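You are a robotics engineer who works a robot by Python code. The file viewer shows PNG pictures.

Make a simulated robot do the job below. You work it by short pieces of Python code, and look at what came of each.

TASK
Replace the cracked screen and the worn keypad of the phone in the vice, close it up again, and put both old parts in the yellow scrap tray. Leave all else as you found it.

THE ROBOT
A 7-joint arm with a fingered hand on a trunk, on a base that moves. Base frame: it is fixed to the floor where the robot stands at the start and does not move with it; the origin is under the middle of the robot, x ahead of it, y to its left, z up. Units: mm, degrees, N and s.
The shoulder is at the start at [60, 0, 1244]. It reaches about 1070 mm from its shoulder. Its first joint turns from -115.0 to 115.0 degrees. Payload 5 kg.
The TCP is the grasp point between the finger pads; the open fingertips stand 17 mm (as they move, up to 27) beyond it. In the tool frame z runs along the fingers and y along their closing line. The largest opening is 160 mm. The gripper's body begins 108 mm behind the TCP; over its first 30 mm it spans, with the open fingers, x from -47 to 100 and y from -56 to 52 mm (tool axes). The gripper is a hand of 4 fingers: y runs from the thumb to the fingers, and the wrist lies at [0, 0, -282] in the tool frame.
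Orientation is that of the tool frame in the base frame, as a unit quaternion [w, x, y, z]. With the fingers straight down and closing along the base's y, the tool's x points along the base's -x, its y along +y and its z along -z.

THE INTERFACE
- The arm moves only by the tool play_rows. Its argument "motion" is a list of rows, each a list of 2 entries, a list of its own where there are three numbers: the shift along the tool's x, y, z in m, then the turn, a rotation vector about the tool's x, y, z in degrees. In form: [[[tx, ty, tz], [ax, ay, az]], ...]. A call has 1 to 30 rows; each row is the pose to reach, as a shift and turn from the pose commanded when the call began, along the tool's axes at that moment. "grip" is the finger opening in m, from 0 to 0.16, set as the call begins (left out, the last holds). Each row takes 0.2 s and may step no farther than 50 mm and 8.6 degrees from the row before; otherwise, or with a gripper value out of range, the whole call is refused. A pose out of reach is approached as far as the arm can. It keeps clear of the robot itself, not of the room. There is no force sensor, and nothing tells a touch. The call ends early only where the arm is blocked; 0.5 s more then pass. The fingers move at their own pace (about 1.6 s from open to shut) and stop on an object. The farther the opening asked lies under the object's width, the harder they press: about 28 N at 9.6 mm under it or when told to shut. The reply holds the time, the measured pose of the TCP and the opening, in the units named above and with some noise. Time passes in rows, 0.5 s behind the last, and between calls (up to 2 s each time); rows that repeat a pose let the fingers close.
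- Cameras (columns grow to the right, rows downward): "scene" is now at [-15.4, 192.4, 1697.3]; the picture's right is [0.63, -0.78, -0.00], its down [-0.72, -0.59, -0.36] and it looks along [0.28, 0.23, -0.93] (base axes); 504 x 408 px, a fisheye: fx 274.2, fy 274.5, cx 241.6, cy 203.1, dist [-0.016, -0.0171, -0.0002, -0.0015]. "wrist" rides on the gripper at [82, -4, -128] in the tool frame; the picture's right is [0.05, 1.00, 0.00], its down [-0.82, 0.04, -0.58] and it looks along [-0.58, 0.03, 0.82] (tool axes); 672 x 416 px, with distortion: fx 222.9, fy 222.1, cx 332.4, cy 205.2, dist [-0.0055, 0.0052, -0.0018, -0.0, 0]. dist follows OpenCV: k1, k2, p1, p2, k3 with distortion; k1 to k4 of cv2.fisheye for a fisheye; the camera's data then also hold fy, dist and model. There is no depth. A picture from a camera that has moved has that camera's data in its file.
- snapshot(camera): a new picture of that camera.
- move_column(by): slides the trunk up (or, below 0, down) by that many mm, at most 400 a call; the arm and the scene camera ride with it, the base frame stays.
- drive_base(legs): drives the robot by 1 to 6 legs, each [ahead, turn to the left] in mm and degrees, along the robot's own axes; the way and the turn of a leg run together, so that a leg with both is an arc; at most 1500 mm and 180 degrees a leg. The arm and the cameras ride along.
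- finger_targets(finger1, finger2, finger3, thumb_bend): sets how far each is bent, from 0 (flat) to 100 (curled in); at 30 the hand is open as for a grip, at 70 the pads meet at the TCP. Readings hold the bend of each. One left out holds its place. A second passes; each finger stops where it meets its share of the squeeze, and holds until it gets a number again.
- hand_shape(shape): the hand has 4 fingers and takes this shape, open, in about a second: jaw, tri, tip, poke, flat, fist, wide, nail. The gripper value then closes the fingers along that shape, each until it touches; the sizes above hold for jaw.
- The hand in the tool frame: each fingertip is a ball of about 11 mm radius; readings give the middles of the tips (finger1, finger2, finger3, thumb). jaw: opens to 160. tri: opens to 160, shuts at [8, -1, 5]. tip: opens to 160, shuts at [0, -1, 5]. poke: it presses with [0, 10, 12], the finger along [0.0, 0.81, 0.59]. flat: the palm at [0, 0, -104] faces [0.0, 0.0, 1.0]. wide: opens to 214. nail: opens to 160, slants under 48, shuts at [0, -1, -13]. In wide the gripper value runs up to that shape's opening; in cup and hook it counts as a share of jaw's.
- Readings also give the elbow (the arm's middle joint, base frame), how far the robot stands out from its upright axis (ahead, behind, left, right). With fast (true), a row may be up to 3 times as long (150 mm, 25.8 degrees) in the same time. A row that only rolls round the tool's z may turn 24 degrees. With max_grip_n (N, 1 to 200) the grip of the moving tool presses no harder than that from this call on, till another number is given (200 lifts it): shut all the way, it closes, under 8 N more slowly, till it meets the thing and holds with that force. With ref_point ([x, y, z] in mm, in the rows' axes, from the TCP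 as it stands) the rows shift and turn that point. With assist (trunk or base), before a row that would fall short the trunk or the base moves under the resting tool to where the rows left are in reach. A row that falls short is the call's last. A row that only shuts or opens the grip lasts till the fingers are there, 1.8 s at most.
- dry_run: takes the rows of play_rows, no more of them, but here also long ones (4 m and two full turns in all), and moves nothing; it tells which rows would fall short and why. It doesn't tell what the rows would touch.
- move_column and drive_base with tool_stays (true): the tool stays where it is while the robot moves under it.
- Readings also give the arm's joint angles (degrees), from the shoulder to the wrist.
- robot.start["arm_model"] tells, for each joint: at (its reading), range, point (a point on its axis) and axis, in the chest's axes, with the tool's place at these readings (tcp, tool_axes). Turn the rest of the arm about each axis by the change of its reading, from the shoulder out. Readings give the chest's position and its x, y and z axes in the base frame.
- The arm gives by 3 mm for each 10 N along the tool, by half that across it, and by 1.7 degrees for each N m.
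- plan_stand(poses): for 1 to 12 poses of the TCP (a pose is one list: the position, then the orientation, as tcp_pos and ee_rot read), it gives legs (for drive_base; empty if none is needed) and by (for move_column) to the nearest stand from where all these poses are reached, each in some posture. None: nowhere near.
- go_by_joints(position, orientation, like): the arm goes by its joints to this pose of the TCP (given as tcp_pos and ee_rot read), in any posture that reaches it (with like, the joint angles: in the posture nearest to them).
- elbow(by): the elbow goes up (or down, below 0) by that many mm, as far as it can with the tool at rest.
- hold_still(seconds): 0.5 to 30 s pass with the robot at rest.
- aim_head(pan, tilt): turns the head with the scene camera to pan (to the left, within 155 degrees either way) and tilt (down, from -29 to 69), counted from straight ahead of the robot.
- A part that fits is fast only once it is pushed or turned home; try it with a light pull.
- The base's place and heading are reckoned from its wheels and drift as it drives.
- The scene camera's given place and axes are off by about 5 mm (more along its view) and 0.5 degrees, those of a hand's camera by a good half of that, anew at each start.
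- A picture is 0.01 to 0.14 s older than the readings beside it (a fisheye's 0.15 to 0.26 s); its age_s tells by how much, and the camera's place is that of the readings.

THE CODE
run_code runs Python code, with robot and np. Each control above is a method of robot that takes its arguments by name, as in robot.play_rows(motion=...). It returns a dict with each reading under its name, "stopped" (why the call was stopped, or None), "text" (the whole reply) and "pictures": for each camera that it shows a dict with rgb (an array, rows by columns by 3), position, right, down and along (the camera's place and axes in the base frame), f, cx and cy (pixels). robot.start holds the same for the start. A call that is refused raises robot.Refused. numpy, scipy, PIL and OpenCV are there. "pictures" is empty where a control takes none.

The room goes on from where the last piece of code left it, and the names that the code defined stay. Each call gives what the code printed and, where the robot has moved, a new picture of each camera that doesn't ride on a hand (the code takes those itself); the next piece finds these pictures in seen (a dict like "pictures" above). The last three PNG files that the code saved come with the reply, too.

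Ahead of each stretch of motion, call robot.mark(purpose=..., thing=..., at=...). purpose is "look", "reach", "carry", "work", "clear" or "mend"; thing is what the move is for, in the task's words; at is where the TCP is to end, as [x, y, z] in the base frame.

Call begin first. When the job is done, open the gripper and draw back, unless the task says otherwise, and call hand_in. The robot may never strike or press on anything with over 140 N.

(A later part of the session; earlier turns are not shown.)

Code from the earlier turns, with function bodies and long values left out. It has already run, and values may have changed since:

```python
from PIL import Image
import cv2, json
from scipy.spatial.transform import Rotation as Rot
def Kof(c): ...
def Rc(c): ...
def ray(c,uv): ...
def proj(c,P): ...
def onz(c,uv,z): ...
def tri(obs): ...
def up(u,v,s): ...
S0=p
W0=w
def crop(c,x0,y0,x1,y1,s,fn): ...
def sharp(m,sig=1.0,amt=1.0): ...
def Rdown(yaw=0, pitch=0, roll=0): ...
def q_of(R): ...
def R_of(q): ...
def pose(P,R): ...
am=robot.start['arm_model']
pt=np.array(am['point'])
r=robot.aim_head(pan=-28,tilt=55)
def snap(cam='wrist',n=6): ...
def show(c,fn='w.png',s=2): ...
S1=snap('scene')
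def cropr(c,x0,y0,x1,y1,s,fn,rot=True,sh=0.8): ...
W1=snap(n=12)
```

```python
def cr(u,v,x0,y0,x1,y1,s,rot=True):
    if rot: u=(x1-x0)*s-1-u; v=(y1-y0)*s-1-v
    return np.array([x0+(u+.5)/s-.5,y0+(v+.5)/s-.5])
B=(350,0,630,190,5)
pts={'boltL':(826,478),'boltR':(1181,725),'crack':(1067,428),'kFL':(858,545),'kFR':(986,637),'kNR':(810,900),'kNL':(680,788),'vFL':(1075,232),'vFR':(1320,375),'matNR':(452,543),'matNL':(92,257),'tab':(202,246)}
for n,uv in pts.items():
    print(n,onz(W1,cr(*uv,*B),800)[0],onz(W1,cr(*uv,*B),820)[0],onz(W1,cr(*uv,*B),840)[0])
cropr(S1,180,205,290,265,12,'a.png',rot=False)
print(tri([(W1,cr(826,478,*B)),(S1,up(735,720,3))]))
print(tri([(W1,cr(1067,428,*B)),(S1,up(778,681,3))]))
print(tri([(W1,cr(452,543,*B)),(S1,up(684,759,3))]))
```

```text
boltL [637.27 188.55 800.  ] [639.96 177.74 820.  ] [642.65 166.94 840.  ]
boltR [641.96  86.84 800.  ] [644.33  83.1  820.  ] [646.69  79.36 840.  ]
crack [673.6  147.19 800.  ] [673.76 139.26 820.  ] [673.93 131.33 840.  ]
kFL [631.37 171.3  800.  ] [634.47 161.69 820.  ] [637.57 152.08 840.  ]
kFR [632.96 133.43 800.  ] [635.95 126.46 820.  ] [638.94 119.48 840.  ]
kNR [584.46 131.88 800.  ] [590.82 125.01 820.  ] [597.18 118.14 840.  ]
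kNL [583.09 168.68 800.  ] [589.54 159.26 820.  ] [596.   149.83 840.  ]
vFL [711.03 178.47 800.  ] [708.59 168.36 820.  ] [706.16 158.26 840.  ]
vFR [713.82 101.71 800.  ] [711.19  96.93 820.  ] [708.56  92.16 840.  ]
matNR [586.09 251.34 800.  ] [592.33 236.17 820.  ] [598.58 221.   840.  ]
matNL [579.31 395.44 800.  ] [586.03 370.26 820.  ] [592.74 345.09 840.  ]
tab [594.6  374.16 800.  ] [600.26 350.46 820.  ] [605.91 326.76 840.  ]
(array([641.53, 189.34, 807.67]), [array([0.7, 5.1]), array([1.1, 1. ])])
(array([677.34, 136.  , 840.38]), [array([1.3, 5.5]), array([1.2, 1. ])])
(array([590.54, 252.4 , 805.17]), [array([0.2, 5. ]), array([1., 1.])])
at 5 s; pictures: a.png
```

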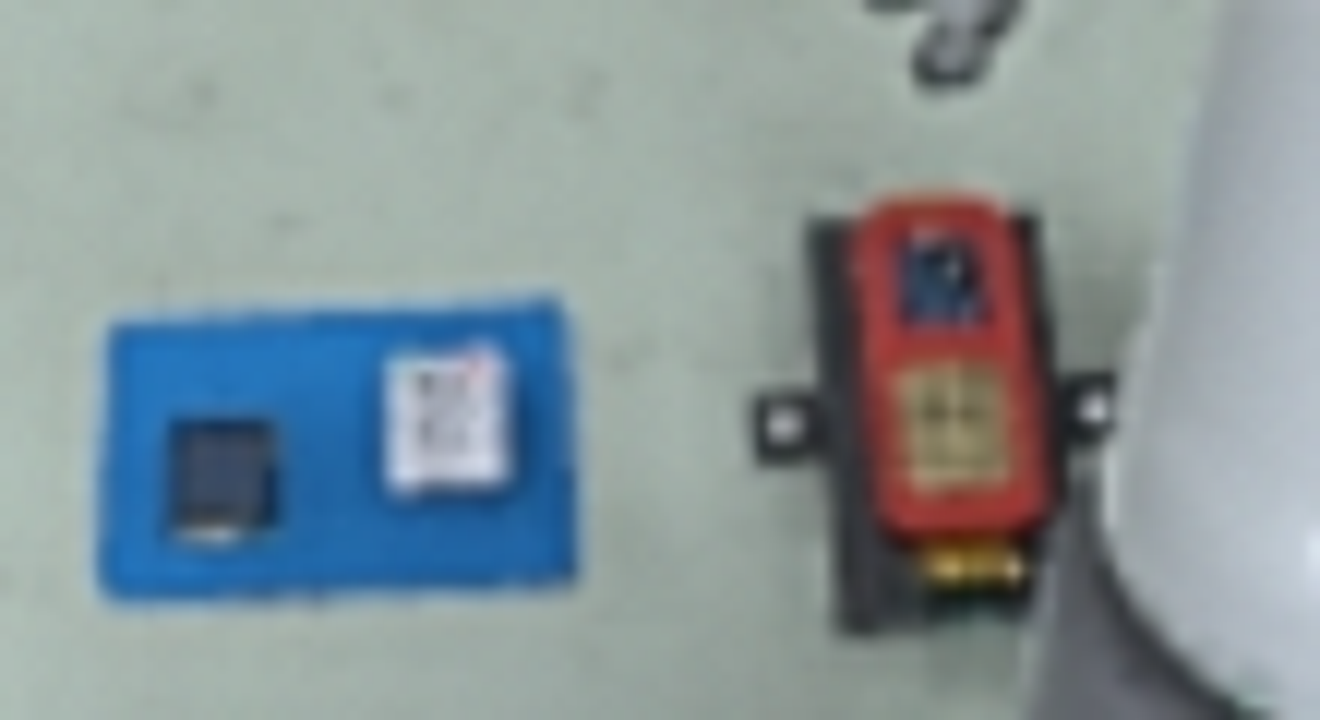

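```python
from scipy.spatial.transform import Slerp
class St: pass
st=St(); st.P=np.array(r['tcp_pos']); st.R=R_of(r['ee_rot']); st.last=r; st.log=[]
def ypr(R):
    e=Rot.from_matrix(R@np.diag([-1.,1,-1])).as_euler('ZYX',degrees=True); return np.array([e[0],-e[1],e[2]])
def rep(r):
    st.last=r; P=np.array(r['tcp_pos']); R=R_of(r['ee_rot'])
    print('t',r['t'],'tcp',P,'ypr',ypr(R),'| cmd',st.P,ypr(st.R),'gap',r['finger_gap'],'stop',r['stopped'])
    print('  tips',r['fingertips'],'bend',r['bend'],'chest z',r['chest position'][2],'q',r['joint angles'])
def torows(poses):
    rows=[]
    for P,R in poses:
        rows.append([list(map(float,st.R.T@(P-st.P)/1000)),list(map(float,Rot.from_matrix(st.R.T@R).as_rotvec(degrees=True)))])
    return rows
def play(poses,**kw):
    r=robot.play_rows(motion=torows(poses),**kw)
    st.P=np.array(poses[-1][0],float); st.R=poses[-1][1]; rep(r); st.log.append(r); return r
def path(way,v=40,a=14,rad=25,wmax=7.5,v0=None,v1=None,start=None):
    # way: list of (P,R or None); corners are rounded; v mm per row, a mm per row^2
    P0,R0=start if start else (st.P,st.R)
    Ps=[np.array(P0,float)];Rs=[R0]
    for P,R in way: Ps.append(np.array(P,float)); Rs.append(Rs[-1] if R is None else R)
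    n=len(Ps); key=[]
    def at(u):
        i=min(int(u),n-2);f=u-i
        return Ps[i]*(1-f)+Ps[i+1]*f, Rs[i]@Rot.from_rotvec(f*Rot.from_matrix(Rs[i].T@Rs[i+1]).as_rotvec()).as_matrix()
    L=[max(np.linalg.norm(Ps[i+1]-Ps[i]),1e-6) for i in range(n-1)]
    dense=[];u0=0
    for i in range(1,n):
        if i<n-1:
            rr=min(rad,0.5*L[i-1],0.5*L[i]); ua=i-rr/L[i-1]; ub=i+rr/L[i]
        else: ua=i
        for u in np.linspace(u0,ua,60): dense.append(at(u))
        if i<n-1:
            A,Bp=at(ua)[0],at(ub)[0]
            for t in np.linspace(0,1,30): dense.append(((1-t)**2*A+2*t*(1-t)*Ps[i]+t*t*Bp,at(ua+t*(ub-ua))[1]))
            u0=ub
    ds=[max(np.linalg.norm(dense[i+1][0]-dense[i][0]),np.degrees(Rot.from_matrix(dense[i][1].T@dense[i+1][1]).magnitude())*v/wmax,1e-7) for i in range(len(dense)-1)]
    s=np.r_[0,np.cumsum(ds)];S=s[-1]
    v0=a/2 if v0 is None else v0; v1=a/3 if v1 is None else v1
    vel=np.minimum(v,np.minimum(np.sqrt(v0**2+2*a*s),np.sqrt(v1**2+2*a*(S-s))))
    T=np.r_[0,np.cumsum(np.diff(s)/(0.5*(vel[1:]+vel[:-1])))]
    N=max(1,int(np.ceil(T[-1]))); out=[]
    for k in range(1,N+1):
        t=T[-1]*k/N; j=min(max(np.searchsorted(T,t),1),len(T)-1); f=np.clip((t-T[j-1])/(T[j]-T[j-1]),0,1)
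        Ra,Rb=dense[j-1][1],dense[j][1]
        out.append((dense[j-1][0]*(1-f)+dense[j][0]*f,Ra@Rot.from_rotvec(f*Rot.from_matrix(Ra.T@Rb).as_rotvec()).as_matrix()))
    out[-1]=(Ps[-1],Rs[-1]); return out
def line(P,R=None,step=5,start=None):
    P0,R0=start if start else (st.P,st.R); P=np.array(P,float); R=R0 if R is None else R
    rv=Rot.from_matrix(R0.T@R).as_rotvec()
    N=max(1,int(np.ceil(np.linalg.norm(P-P0)/step-1e-6)),int(np.ceil(np.degrees(np.linalg.norm(rv))/6)))
    return [(P0+(P-P0)*k/N,R0@Rot.from_rotvec(rv*k/N).as_matrix()) for k in range(1,N+1)]
W1['tcp']=(np.array(r['tcp_pos']),R_of(r['ee_rot']))
def look(n=10):
    c=snap(n=n); c['tcp']=(np.array(st.last['tcp_pos']),R_of(st.last['ee_rot'])); c['cmd']=(st.P.copy(),st.R.copy()); c['tips']=np.array(st.last['fingertips']); return c
ps=path([((641,135,895),Rdown(2.4))])
print(len(ps),robot.dry_run(motion=torows(ps))['text'])
robot.mark(purpose='reach',thing='front cover of the phone',at=[641,135,895])
r=play(ps,grip=0.085)
W2=look();show(W2);print(W2['position'])
cropr(W2,250,60,420,260,7,'a.png')
```

```text
6 every row is in reach
fingertips at the last pose, as now bent (base frame): [[608.0, 223.0, 889.0], [638.0, 224.0, 889.0], [668.0, 226.0, 889.0], [646.0, 43.0, 891.0]]
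t 6.8 tcp [642.  134.9 894.2] ypr [ 2.41  0.22 -0.23] | cmd [641. 135. 895.] [ 2.4 -0.   0. ] gap 88.8 stop None
  tips [[30.2, 52.3, 6.0], [0.7, 52.1, 6.5], [-30.6, 52.3, 6.6], [0.1, -60.1, 3.3]] bend [49.0, 49.0, 49.0, 47.0] chest z 1242.3 q [27.3, 32.0, 1.3, 135.7, -7.7, 14.0, -90.9]
[ 560.1  129.1 1020.5]
at 7 s; pictures: scene, w.png, a.png
```

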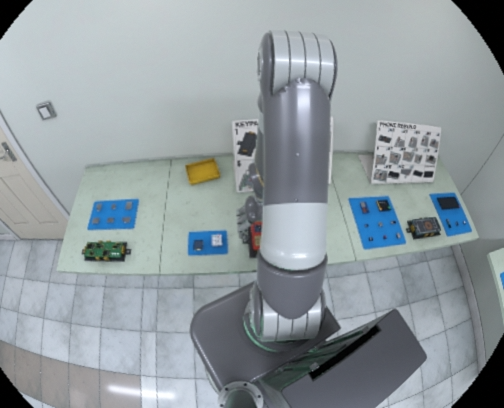

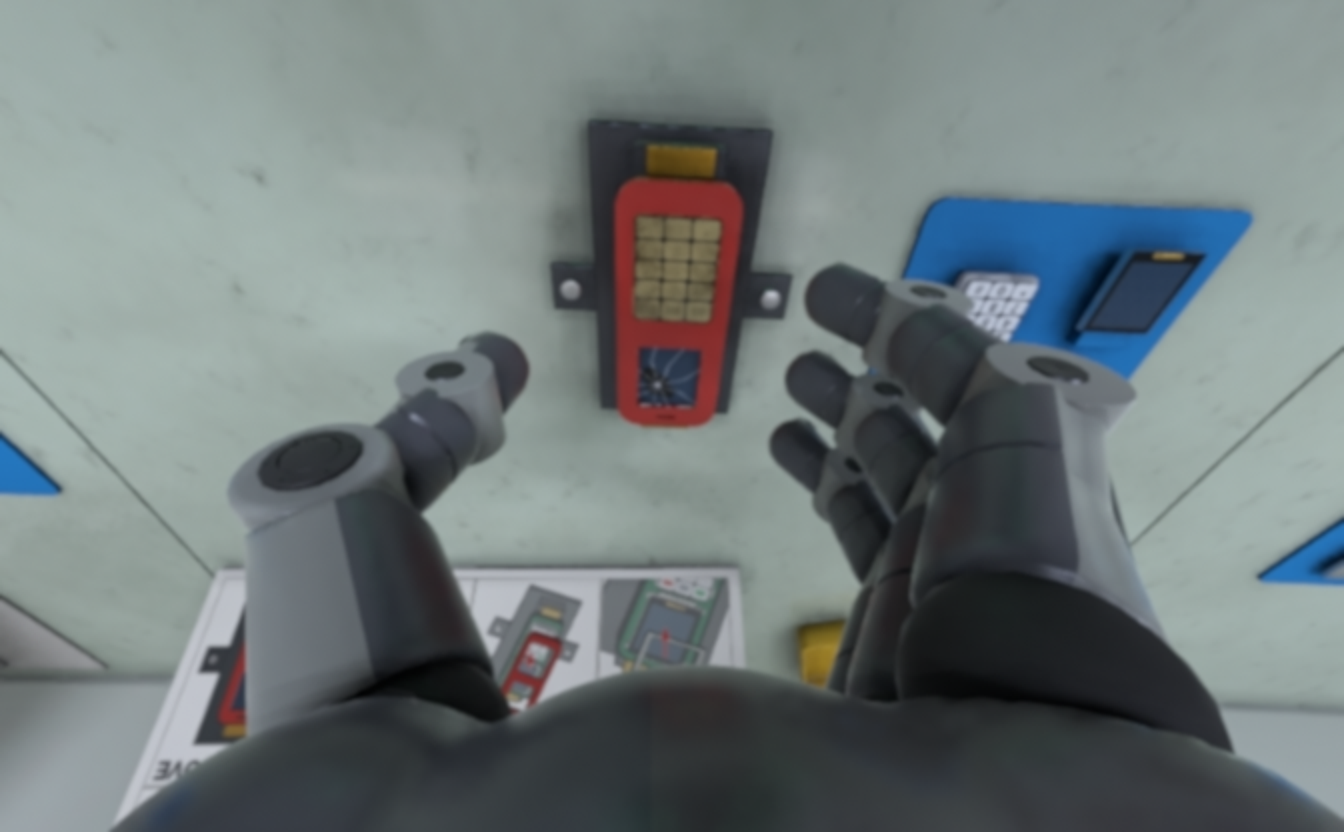

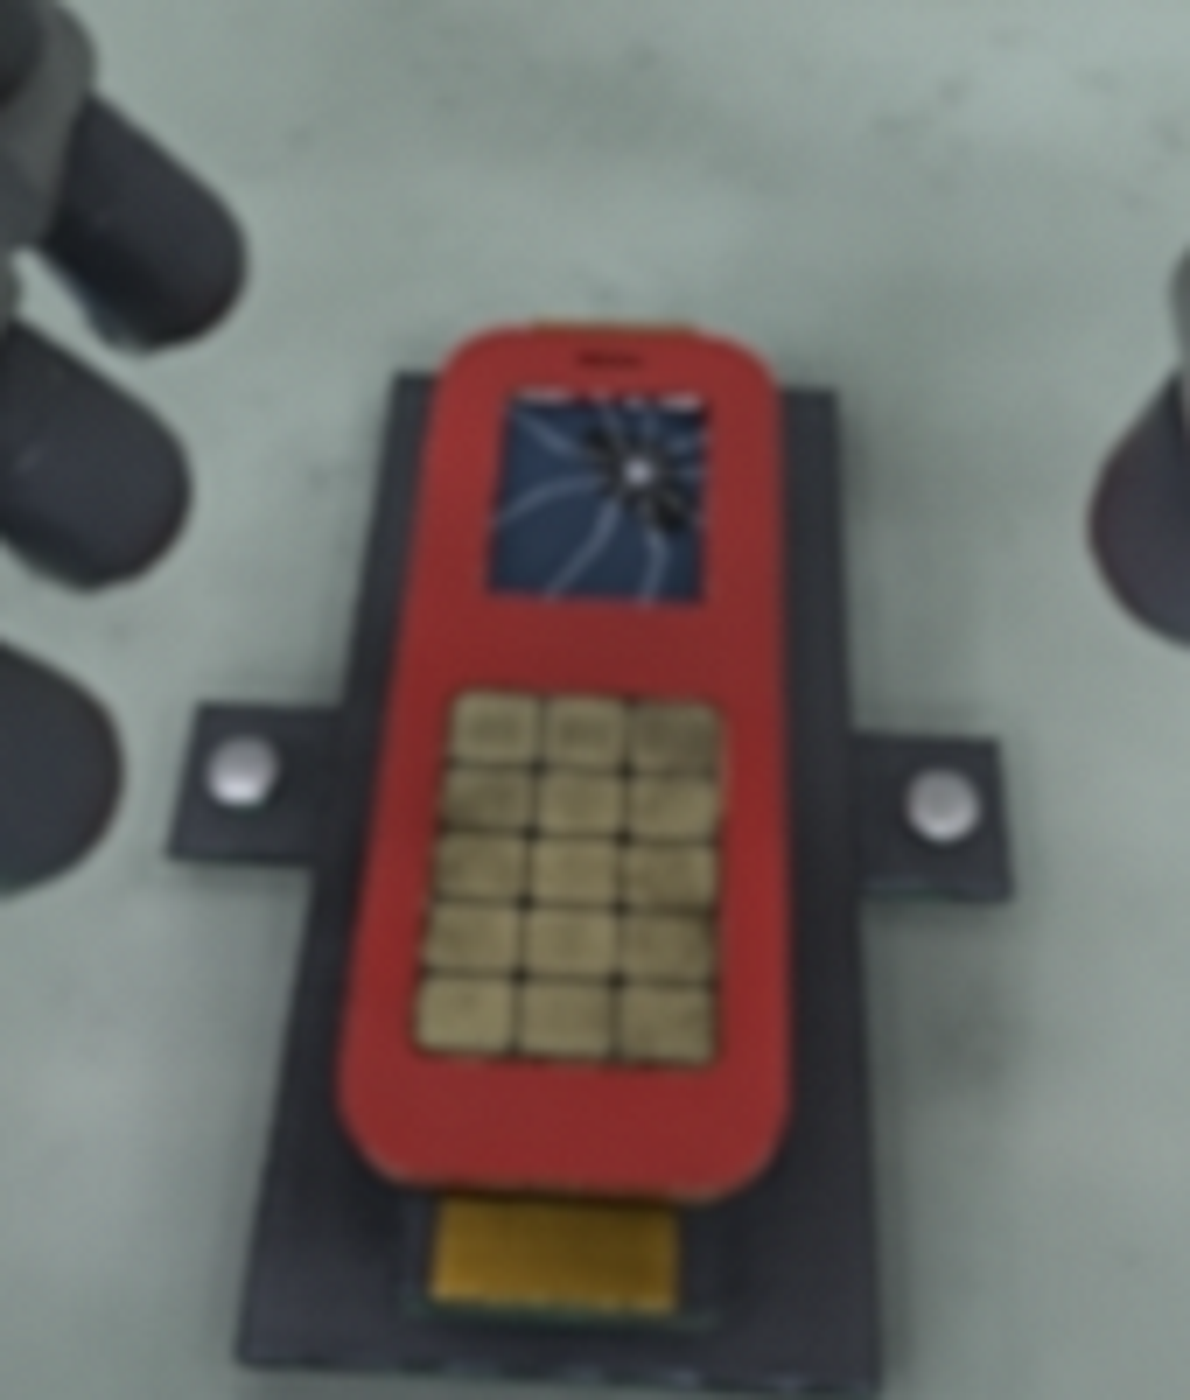

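```python
B2=(250,60,420,260,7)
def blob(c,uv,sign=-1,sig=1.0,rad=2.0):
    g=cv2.GaussianBlur(c['rgb'].astype(np.float32).mean(2),(0,0),sig)*sign
    u,v=uv; S=10
    xs=np.arange(-rad,rad+.01,1/S); X,Y=np.meshgrid(u+xs,v+xs)
    from scipy.ndimage import map_coordinates
    z=map_coordinates(g,[Y,X],order=3); i=np.unravel_index(z.argmax(),z.shape); return np.array([X[i],Y[i]])
from scipy.ndimage import map_coordinates
F={}
for n,a,b,sg in [('k11',(860,626),(538,764),-1),('k12',(904,659),(626,769),-1),('k21',(828,672),(532,833),-1),('k22',(872,706),(623,838),-1),('k31',(793,720),(527,903),-1),('k32',(838,756),(620,909),-1),('k41',(757,771),(521,975),-1),('k42',(802,808),(616,983),-1),('crack',(1067,428),(637,470),1),('boltL',(826,478),(242,771),0),('boltR',(1181,725),(942,805),0),('spk',(1097,339),(608,360),0),('vFL',(1075,232),(393,371),0),('vFR',(1320,375),(840,390),0),('wNL',(922,478),(487,591),0),('wNR',(1031,553),(705,604),0),('earRf',(1256,687),(1000,738),0)]:
    ua,ub=cr(*a,*B),cr(*b,*B2)
    if sg: ua=blob(W1,ua,sg);ub=blob(W2,ub,sg)
    F[n]=[(W1,ua),(W2,ub)]; print(n,*tri(F[n]))
cropr(W2,440,85,640,200,7,'a.png');cropr(W1,490,70,620,190,9,'b.png');cropr(W1,360,0,520,150,8,'c.png',sh=1.5)
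```

```text
k11 [629.1  142.55 840.28] [array([0.5, 1.7]), array([-1.4, -1.2])]
k12 [629.8  131.84 840.22] [array([0.5, 1.9]), array([-1.5, -1.3])]
k21 [621.14 142.38 840.35] [array([0.5, 1.8]), array([-1.5, -1.3])]
k22 [621.61 131.34 840.1 ] [array([0.4, 1.9]), array([-1.5, -1.3])]
k31 [613.14 141.98 840.44] [array([0.4, 1.9]), array([-1.5, -1.4])]
k32 [613.57 130.88 840.2 ] [array([0.4, 2. ]), array([-1.5, -1.4])]
k41 [604.92 141.46 840.29] [array([0.4, 2. ]), array([-1.6, -1.4])]
k42 [605.28 130.85 840.11] [array([0.3, 2. ]), array([-1.5, -1.4])]
crack [674.35 134.07 837.07] [array([0.6, 1.3]), array([-1.2, -1. ])]
boltL [638.48 187.49 804.81] [array([0.5, 1.2]), array([-1.2, -0.9])]
boltR [643.3   87.36 803.86] [array([0.4, 1.7]), array([-1.2, -1. ])]
spk [691.37 139.83 839.22] [array([0.6, 1.3]), array([-1.2, -1. ])]
vFL [711.32 178.37 803.72] [array([0.6, 1.1]), array([-1.1, -0.9])]
vFR [714.22 102.28 804.34] [array([0.6, 1.4]), array([-1.2, -1. ])]
wNL [652.83 152.01 839.2 ] [array([0.6, 1.4]), array([-1.2, -1. ])]
wNR [653.99 123.72 838.57] [array([0.5, 1.5]), array([-1.3, -1. ])]
earRf [655.86  78.09 800.73] [array([0.3, 1.3]), array([-1. , -0.8])]
at 7 s; pictures: a.png, b.png, c.png
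```

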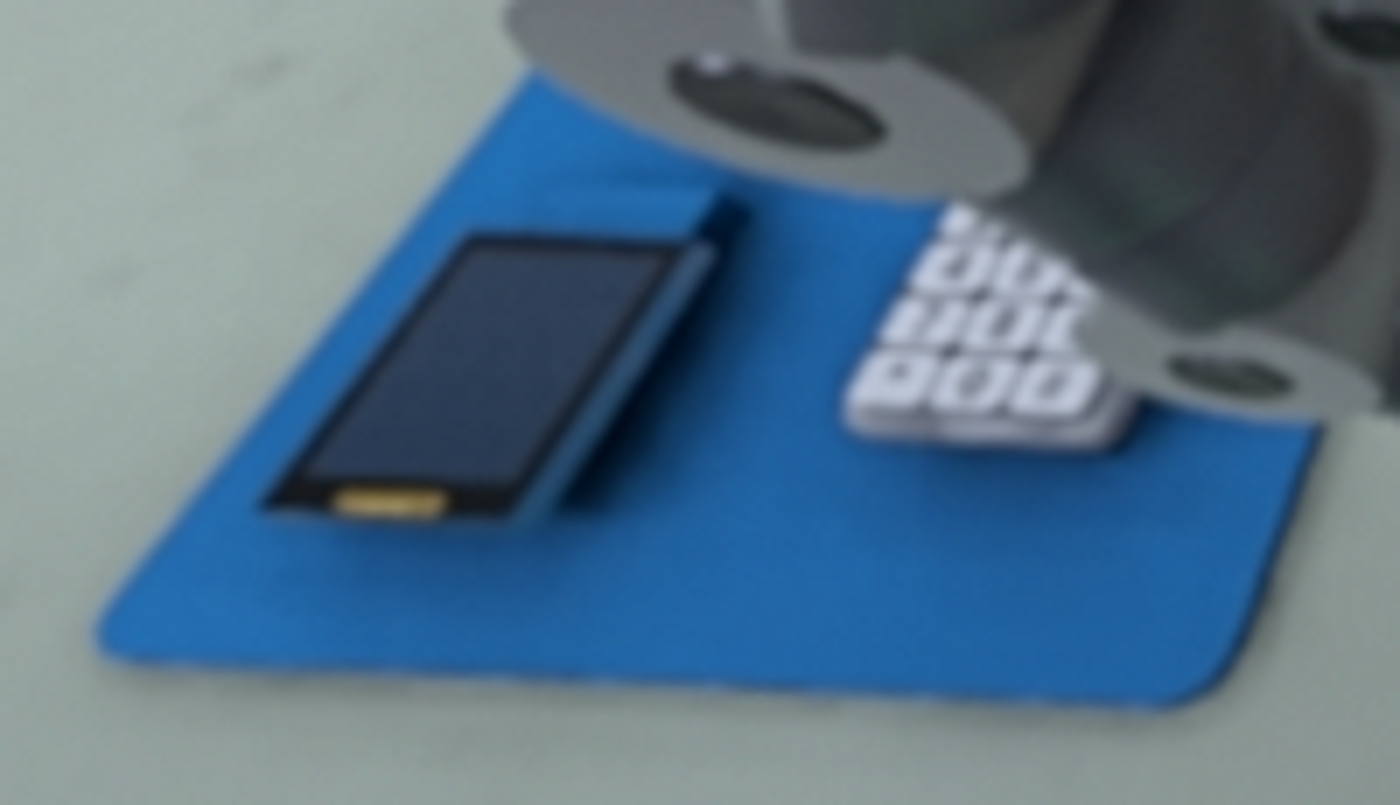

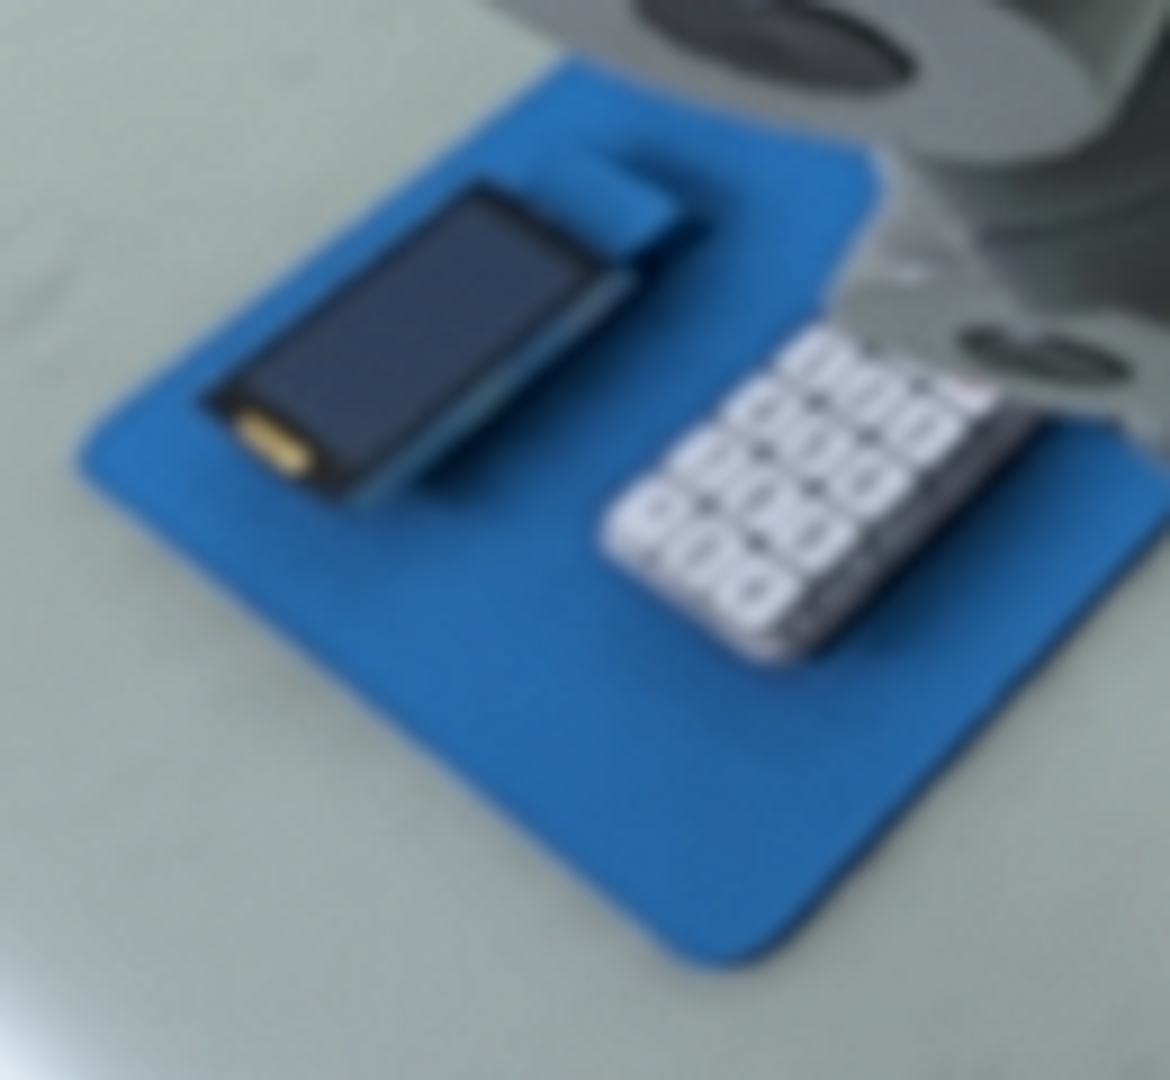

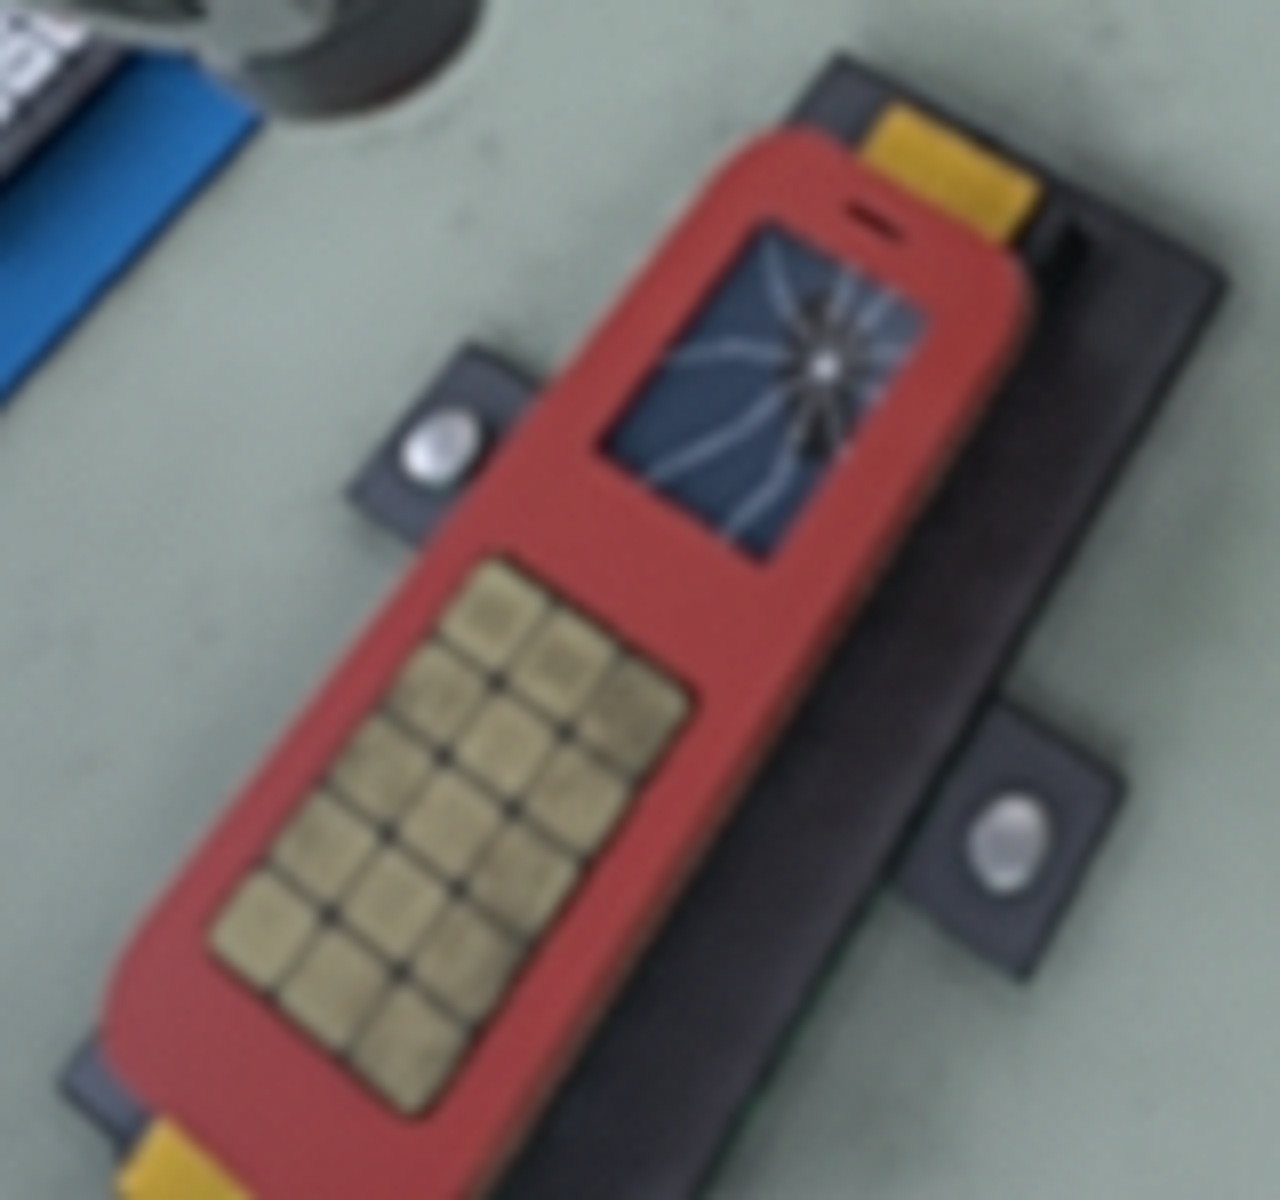

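```python
def camrel(c):
    P,R=c['tcp']; return R.T@(c['position']-P), R.T@Rc(c)
W1['tips']=np.array([[29.5, 90.5, 6.0], [-0.6, 90.3, 6.3], [-29.9, 90.3, 6.5], [0.4, -92.1, 4.4]])
for c in (W1,W2): print(camrel(c)[0],np.round(camrel(c)[1].T,4).tolist())
def sphere_outline(c,C,rad,n=90):
    d=C-c['position'];D=np.linalg.norm(d);d=d/D;a=np.cross(d,[0,1,0.]);a/=np.linalg.norm(a);b=np.cross(d,a)
    s=rad/D;t=np.linspace(0,2*np.pi,n)
    return proj(c,c['position']+100*(d*np.sqrt(1-s*s)+s*(np.outer(np.cos(t),a)+np.outer(np.sin(t),b))))
def overlay(c,polys,box,s,fn,rot=True,gain=1.0,sh=0.8,cols=None):
    x0,y0,x1,y1=box
    m=sharp(c['rgb'].astype(float),1.0,sh); m=np.clip(255*(m/255)**(1/gain),0,255).astype(np.uint8)
    im=np.array(Image.fromarray(m[y0:y1,x0:x1]).resize(((x1-x0)*s,(y1-y0)*s),Image.BICUBIC))
    for i,pl in enumerate(polys):
        q=((np.array(pl)-[x0,y0]+.5)*s-.5)
        col=cols[i] if cols else (255,255,0)
        if len(q)==1: cv2.circle(im,tuple(int(v) for v in q[0].round()),3,col,-1)
        else: cv2.polylines(im,[(q*16).round().astype(np.int32)],False,col,1,cv2.LINE_AA,4)
    im=Image.fromarray(im)
    if rot: im=im.rotate(180)
    im.save(fn)
def tipsW(c): P,R=c['tcp']; return P+c['tips']@R.T
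overlay(W2,[sphere_outline(W2,C,11) for C in tipsW(W2)],(200,120,470,260),5,'a.png',gain=1.5)
overlay(W1,[sphere_outline(W1,C,11) for C in tipsW(W1)],(150,120,530,260),4,'b.png',gain=1.5)
```

```text
[  83.02   -4.05 -128.05] [[0.0537, 0.9986, 0.0017], [-0.8149, 0.0448, -0.5779], [-0.5771, 0.0296, 0.8161]]
[  81.58   -2.87 -126.61] [[0.0523, 0.9986, -0.0007], [-0.8149, 0.0423, -0.5781], [-0.5773, 0.0308, 0.816]]
at 7 s; pictures: a.png, b.png
```

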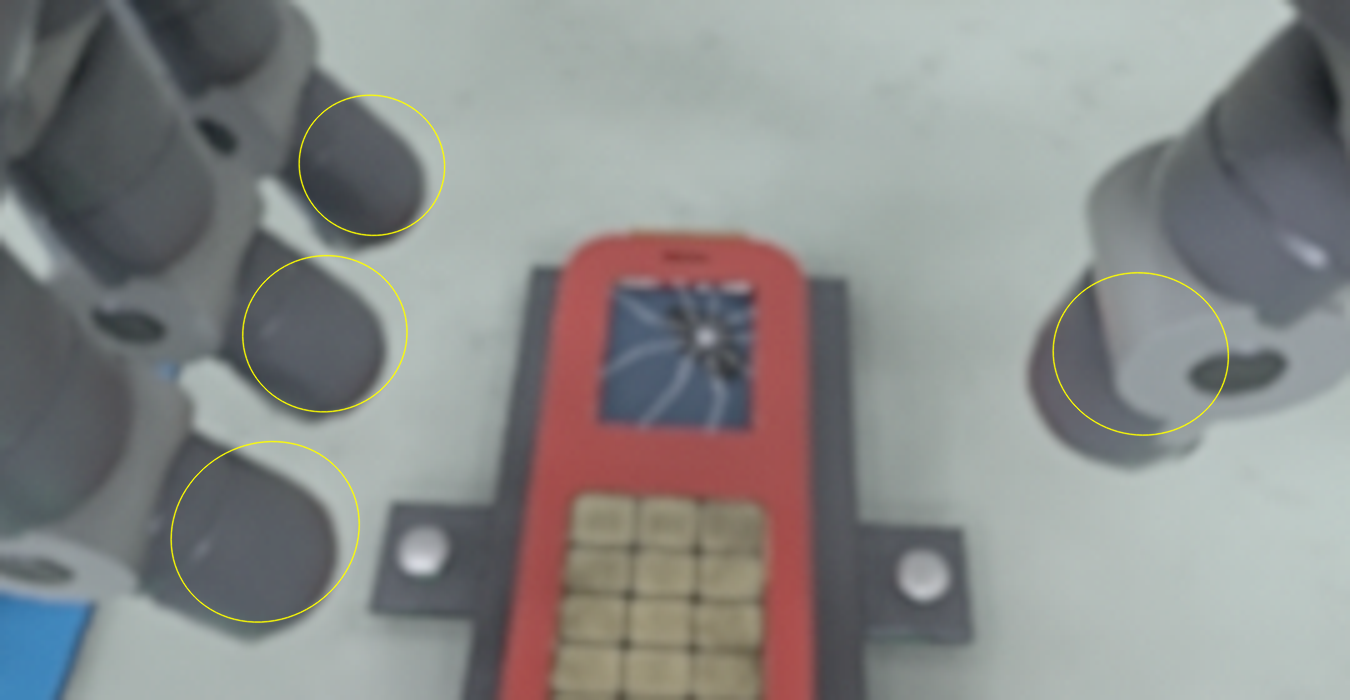

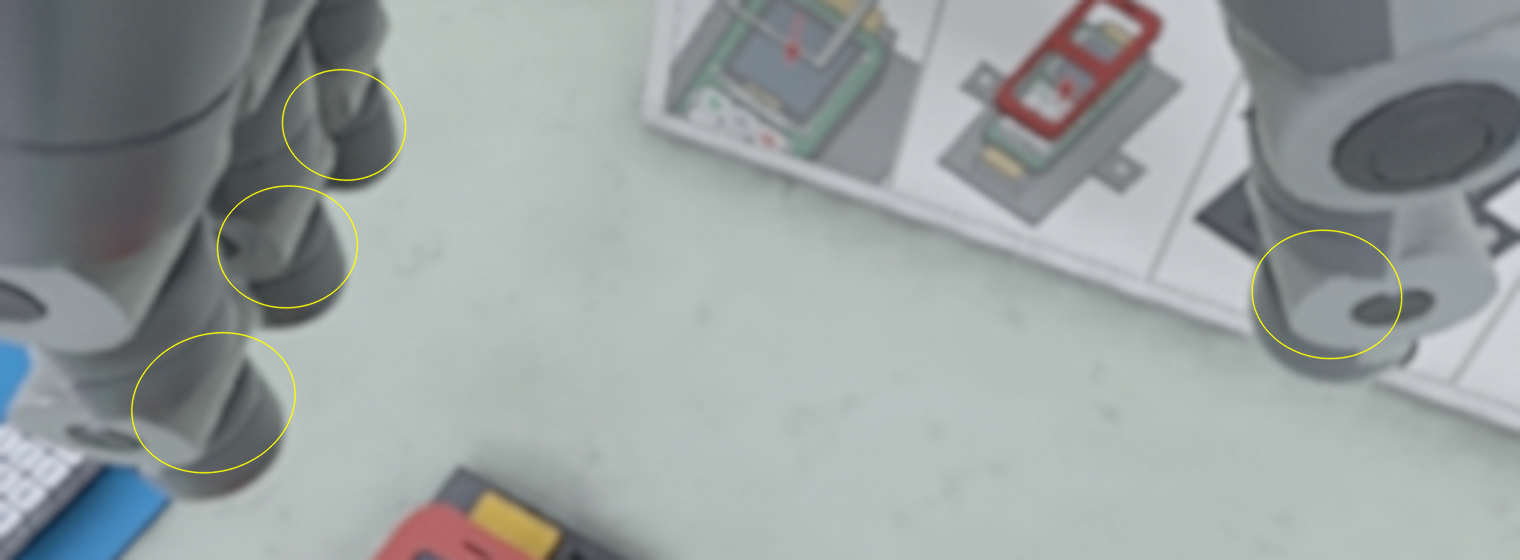

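```python
rr=robot.snapshot(camera='wrist'); print([k for k in rr], rr['pictures']['wrist']['position'])
print(robot.dry_run(motion=[[[0,0,0],[0,0,0]]])['text'])
W2b=look(); print(np.abs(W2b['rgb'].astype(int)-W2['rgb']).mean(), W2b['position'],W2['position'])
overlay(W2b,[],(370,120,470,250),9,'a.png',gain=1.8)
overlay(W0,[],(550,200,672,290),11,'b.png',gain=1.4)
overlay(W2b,[],(190,150,290,230),11,'c.png',gain=1.8)
```

```text
['stopped', 'text', 'taken', 'pictures'] [ 560.1  129.1 1020.5]
every row is in reach
fingertips at the last pose, as now bent (base frame): [[609.0, 185.0, 889.0], [639.0, 187.0, 889.0], [669.0, 188.0, 889.0], [644.0, 75.0, 891.0]]
2.7895406459859586 [ 560.1  129.1 1020.5] [ 560.1  129.1 1020.5]
at 7 s; pictures: scene, a.png, b.png, c.png
```

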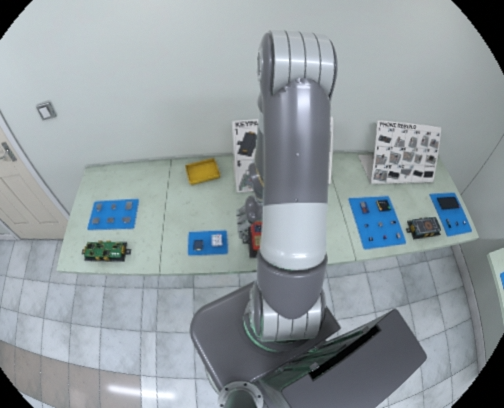

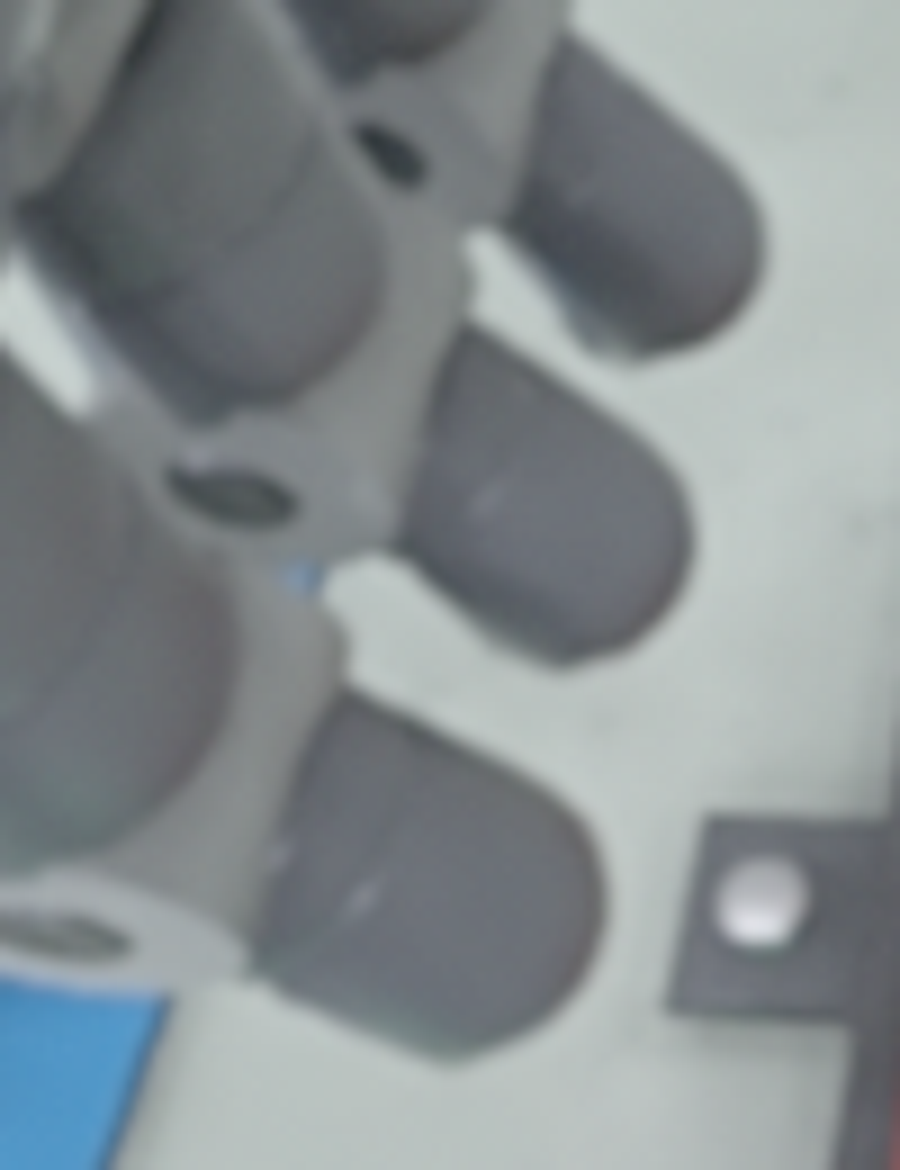

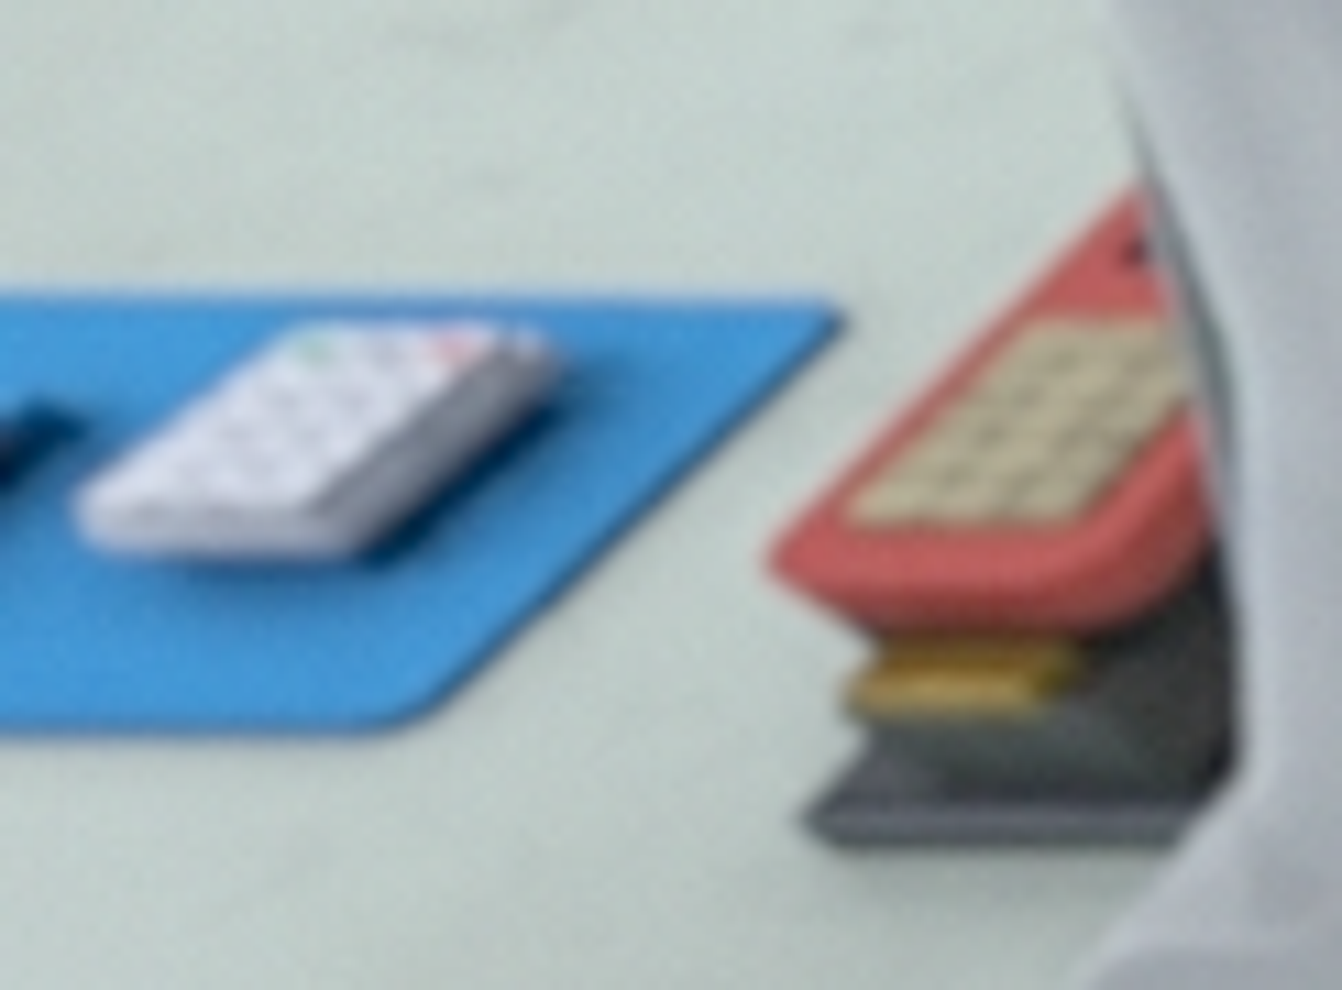

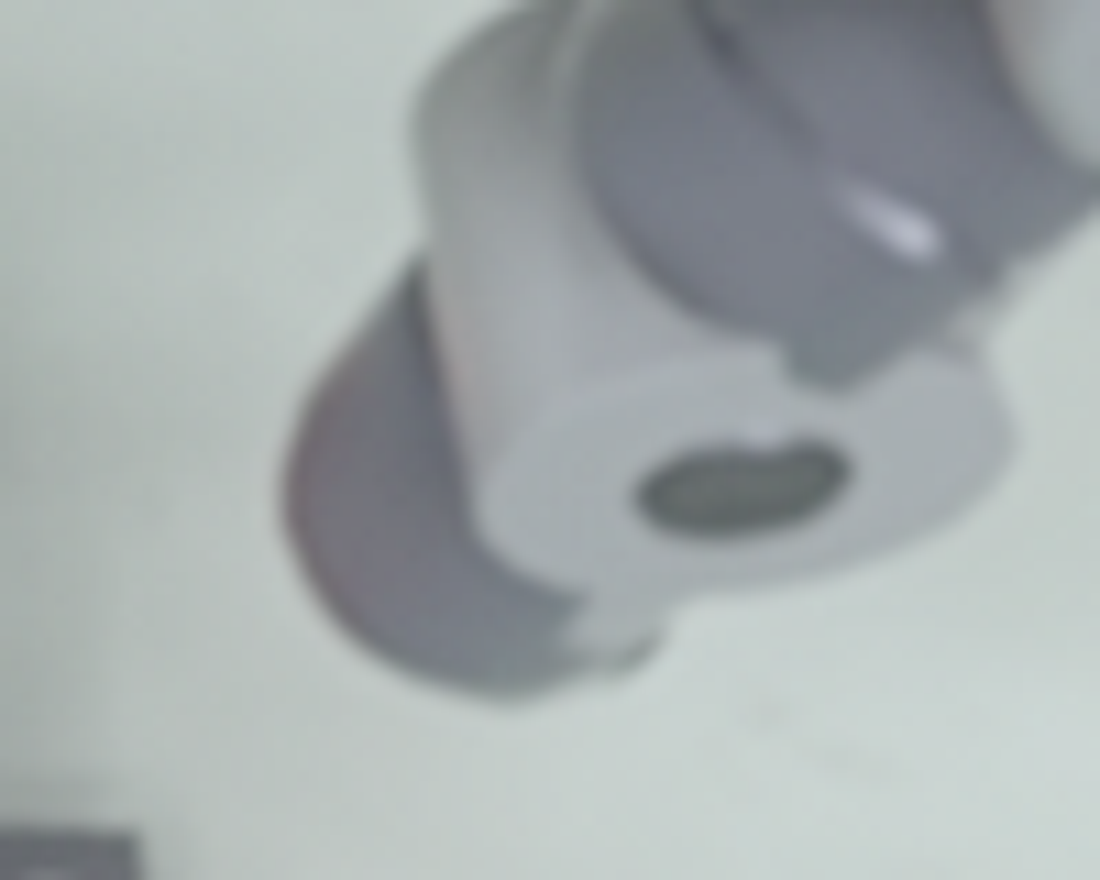

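```python
def ortho(c,z,cx,cy,yaw,hl,hw,s):
    # top view: up = +u (away from robot), right = -v
    u=(hl-(np.arange(int(2*hl*s))+.5)/s); v=(hw-(np.arange(int(2*hw*s))+.5)/s)
    V,U=np.meshgrid(v,u); a=np.radians(yaw)
    P=np.stack([cx+U*np.cos(a)-V*np.sin(a),cy+U*np.sin(a)+V*np.cos(a),np.full(U.shape,z)],-1)
    uv=proj(c,P.reshape(-1,3)).reshape(U.shape+(2,)).astype(np.float32)
    return cv2.remap(c['rgb'].astype(np.float32),uv[...,0],uv[...,1],cv2.INTER_CUBIC)
def grid(im,hl,hw,s,step=10,gain=1.3):
    im=np.clip(255*(np.clip(im,0,255)/255)**(1/gain),0,255).astype(np.uint8).copy(); H,W=im.shape[:2]
    for u in range(-int(hl//step)*step,int(hl)+1,step):
        y=int(round((hl-u)*s)); cv2.putText(im,str(u),(2,y+4),0,0.45,(255,255,0),1,cv2.LINE_AA)
        for v in range(-int(hw//step)*step,int(hw)+1,step):
            x=int(round((hw-v)*s)); cv2.drawMarker(im,(x,y),(0,255,255),cv2.MARKER_CROSS,7,1)
    for v in range(-int(hw//step)*step,int(hw)+1,step): cv2.putText(im,str(v),(int((hw-v)*s)-10,12),0,0.45,(255,255,0),1,cv2.LINE_AA)
    return im
def save(fn,*ims): Image.fromarray(np.concatenate(ims,1)).save(fn)
save('a.png',*[grid(ortho(c,839,641,137.5,2.45,75,40,7),75,40,7) for c in (W2,W1)])
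def edgepts(c,cen,angs,r0,r1):
    g=c['rgb'].astype(float).mean(2); out=[]
    for a in np.radians(angs):
        t=np.arange(r0,r1,0.1); X=cen[0]+t*np.cos(a);Y=cen[1]+t*np.sin(a)
        z=map_coordinates(g,[Y,X],order=3); d=np.convolve(np.gradient(z),np.ones(9)/9,'same'); i=d[5:-5].argmax()+5; out.append((X[i],Y[i]))
    return np.array(out)
E=[]
for c,spec in ((W2,[(0,130,260),(1,130,260),(2,130,260),(3,-100,40)]),(W1,[(0,170,290),(1,170,270),(2,170,270),(3,-90,0)])):
    for i,a0,a1 in spec:
        C=tipsW(c)[i]; cen=proj(c,C)[0]+[1.5,-4]; rp=223*(13 if i==3 else 11)/((C-c['position'])@c['along'])
        e=edgepts(c,cen,np.arange(a0,a1,10),rp*0.6,rp*1.5); E.append((c,i,e))
overlay(W2,[[q] for c,i,e in E if c is W2 for q in e],(200,120,470,260),5,'b.png',gain=1.5)
overlay(W1,[[q] for c,i,e in E if c is W1 for q in e],(150,120,530,260),4,'c.png',gain=1.5)
```

```text
at 7 s; pictures: a.png, b.png, c.png
```

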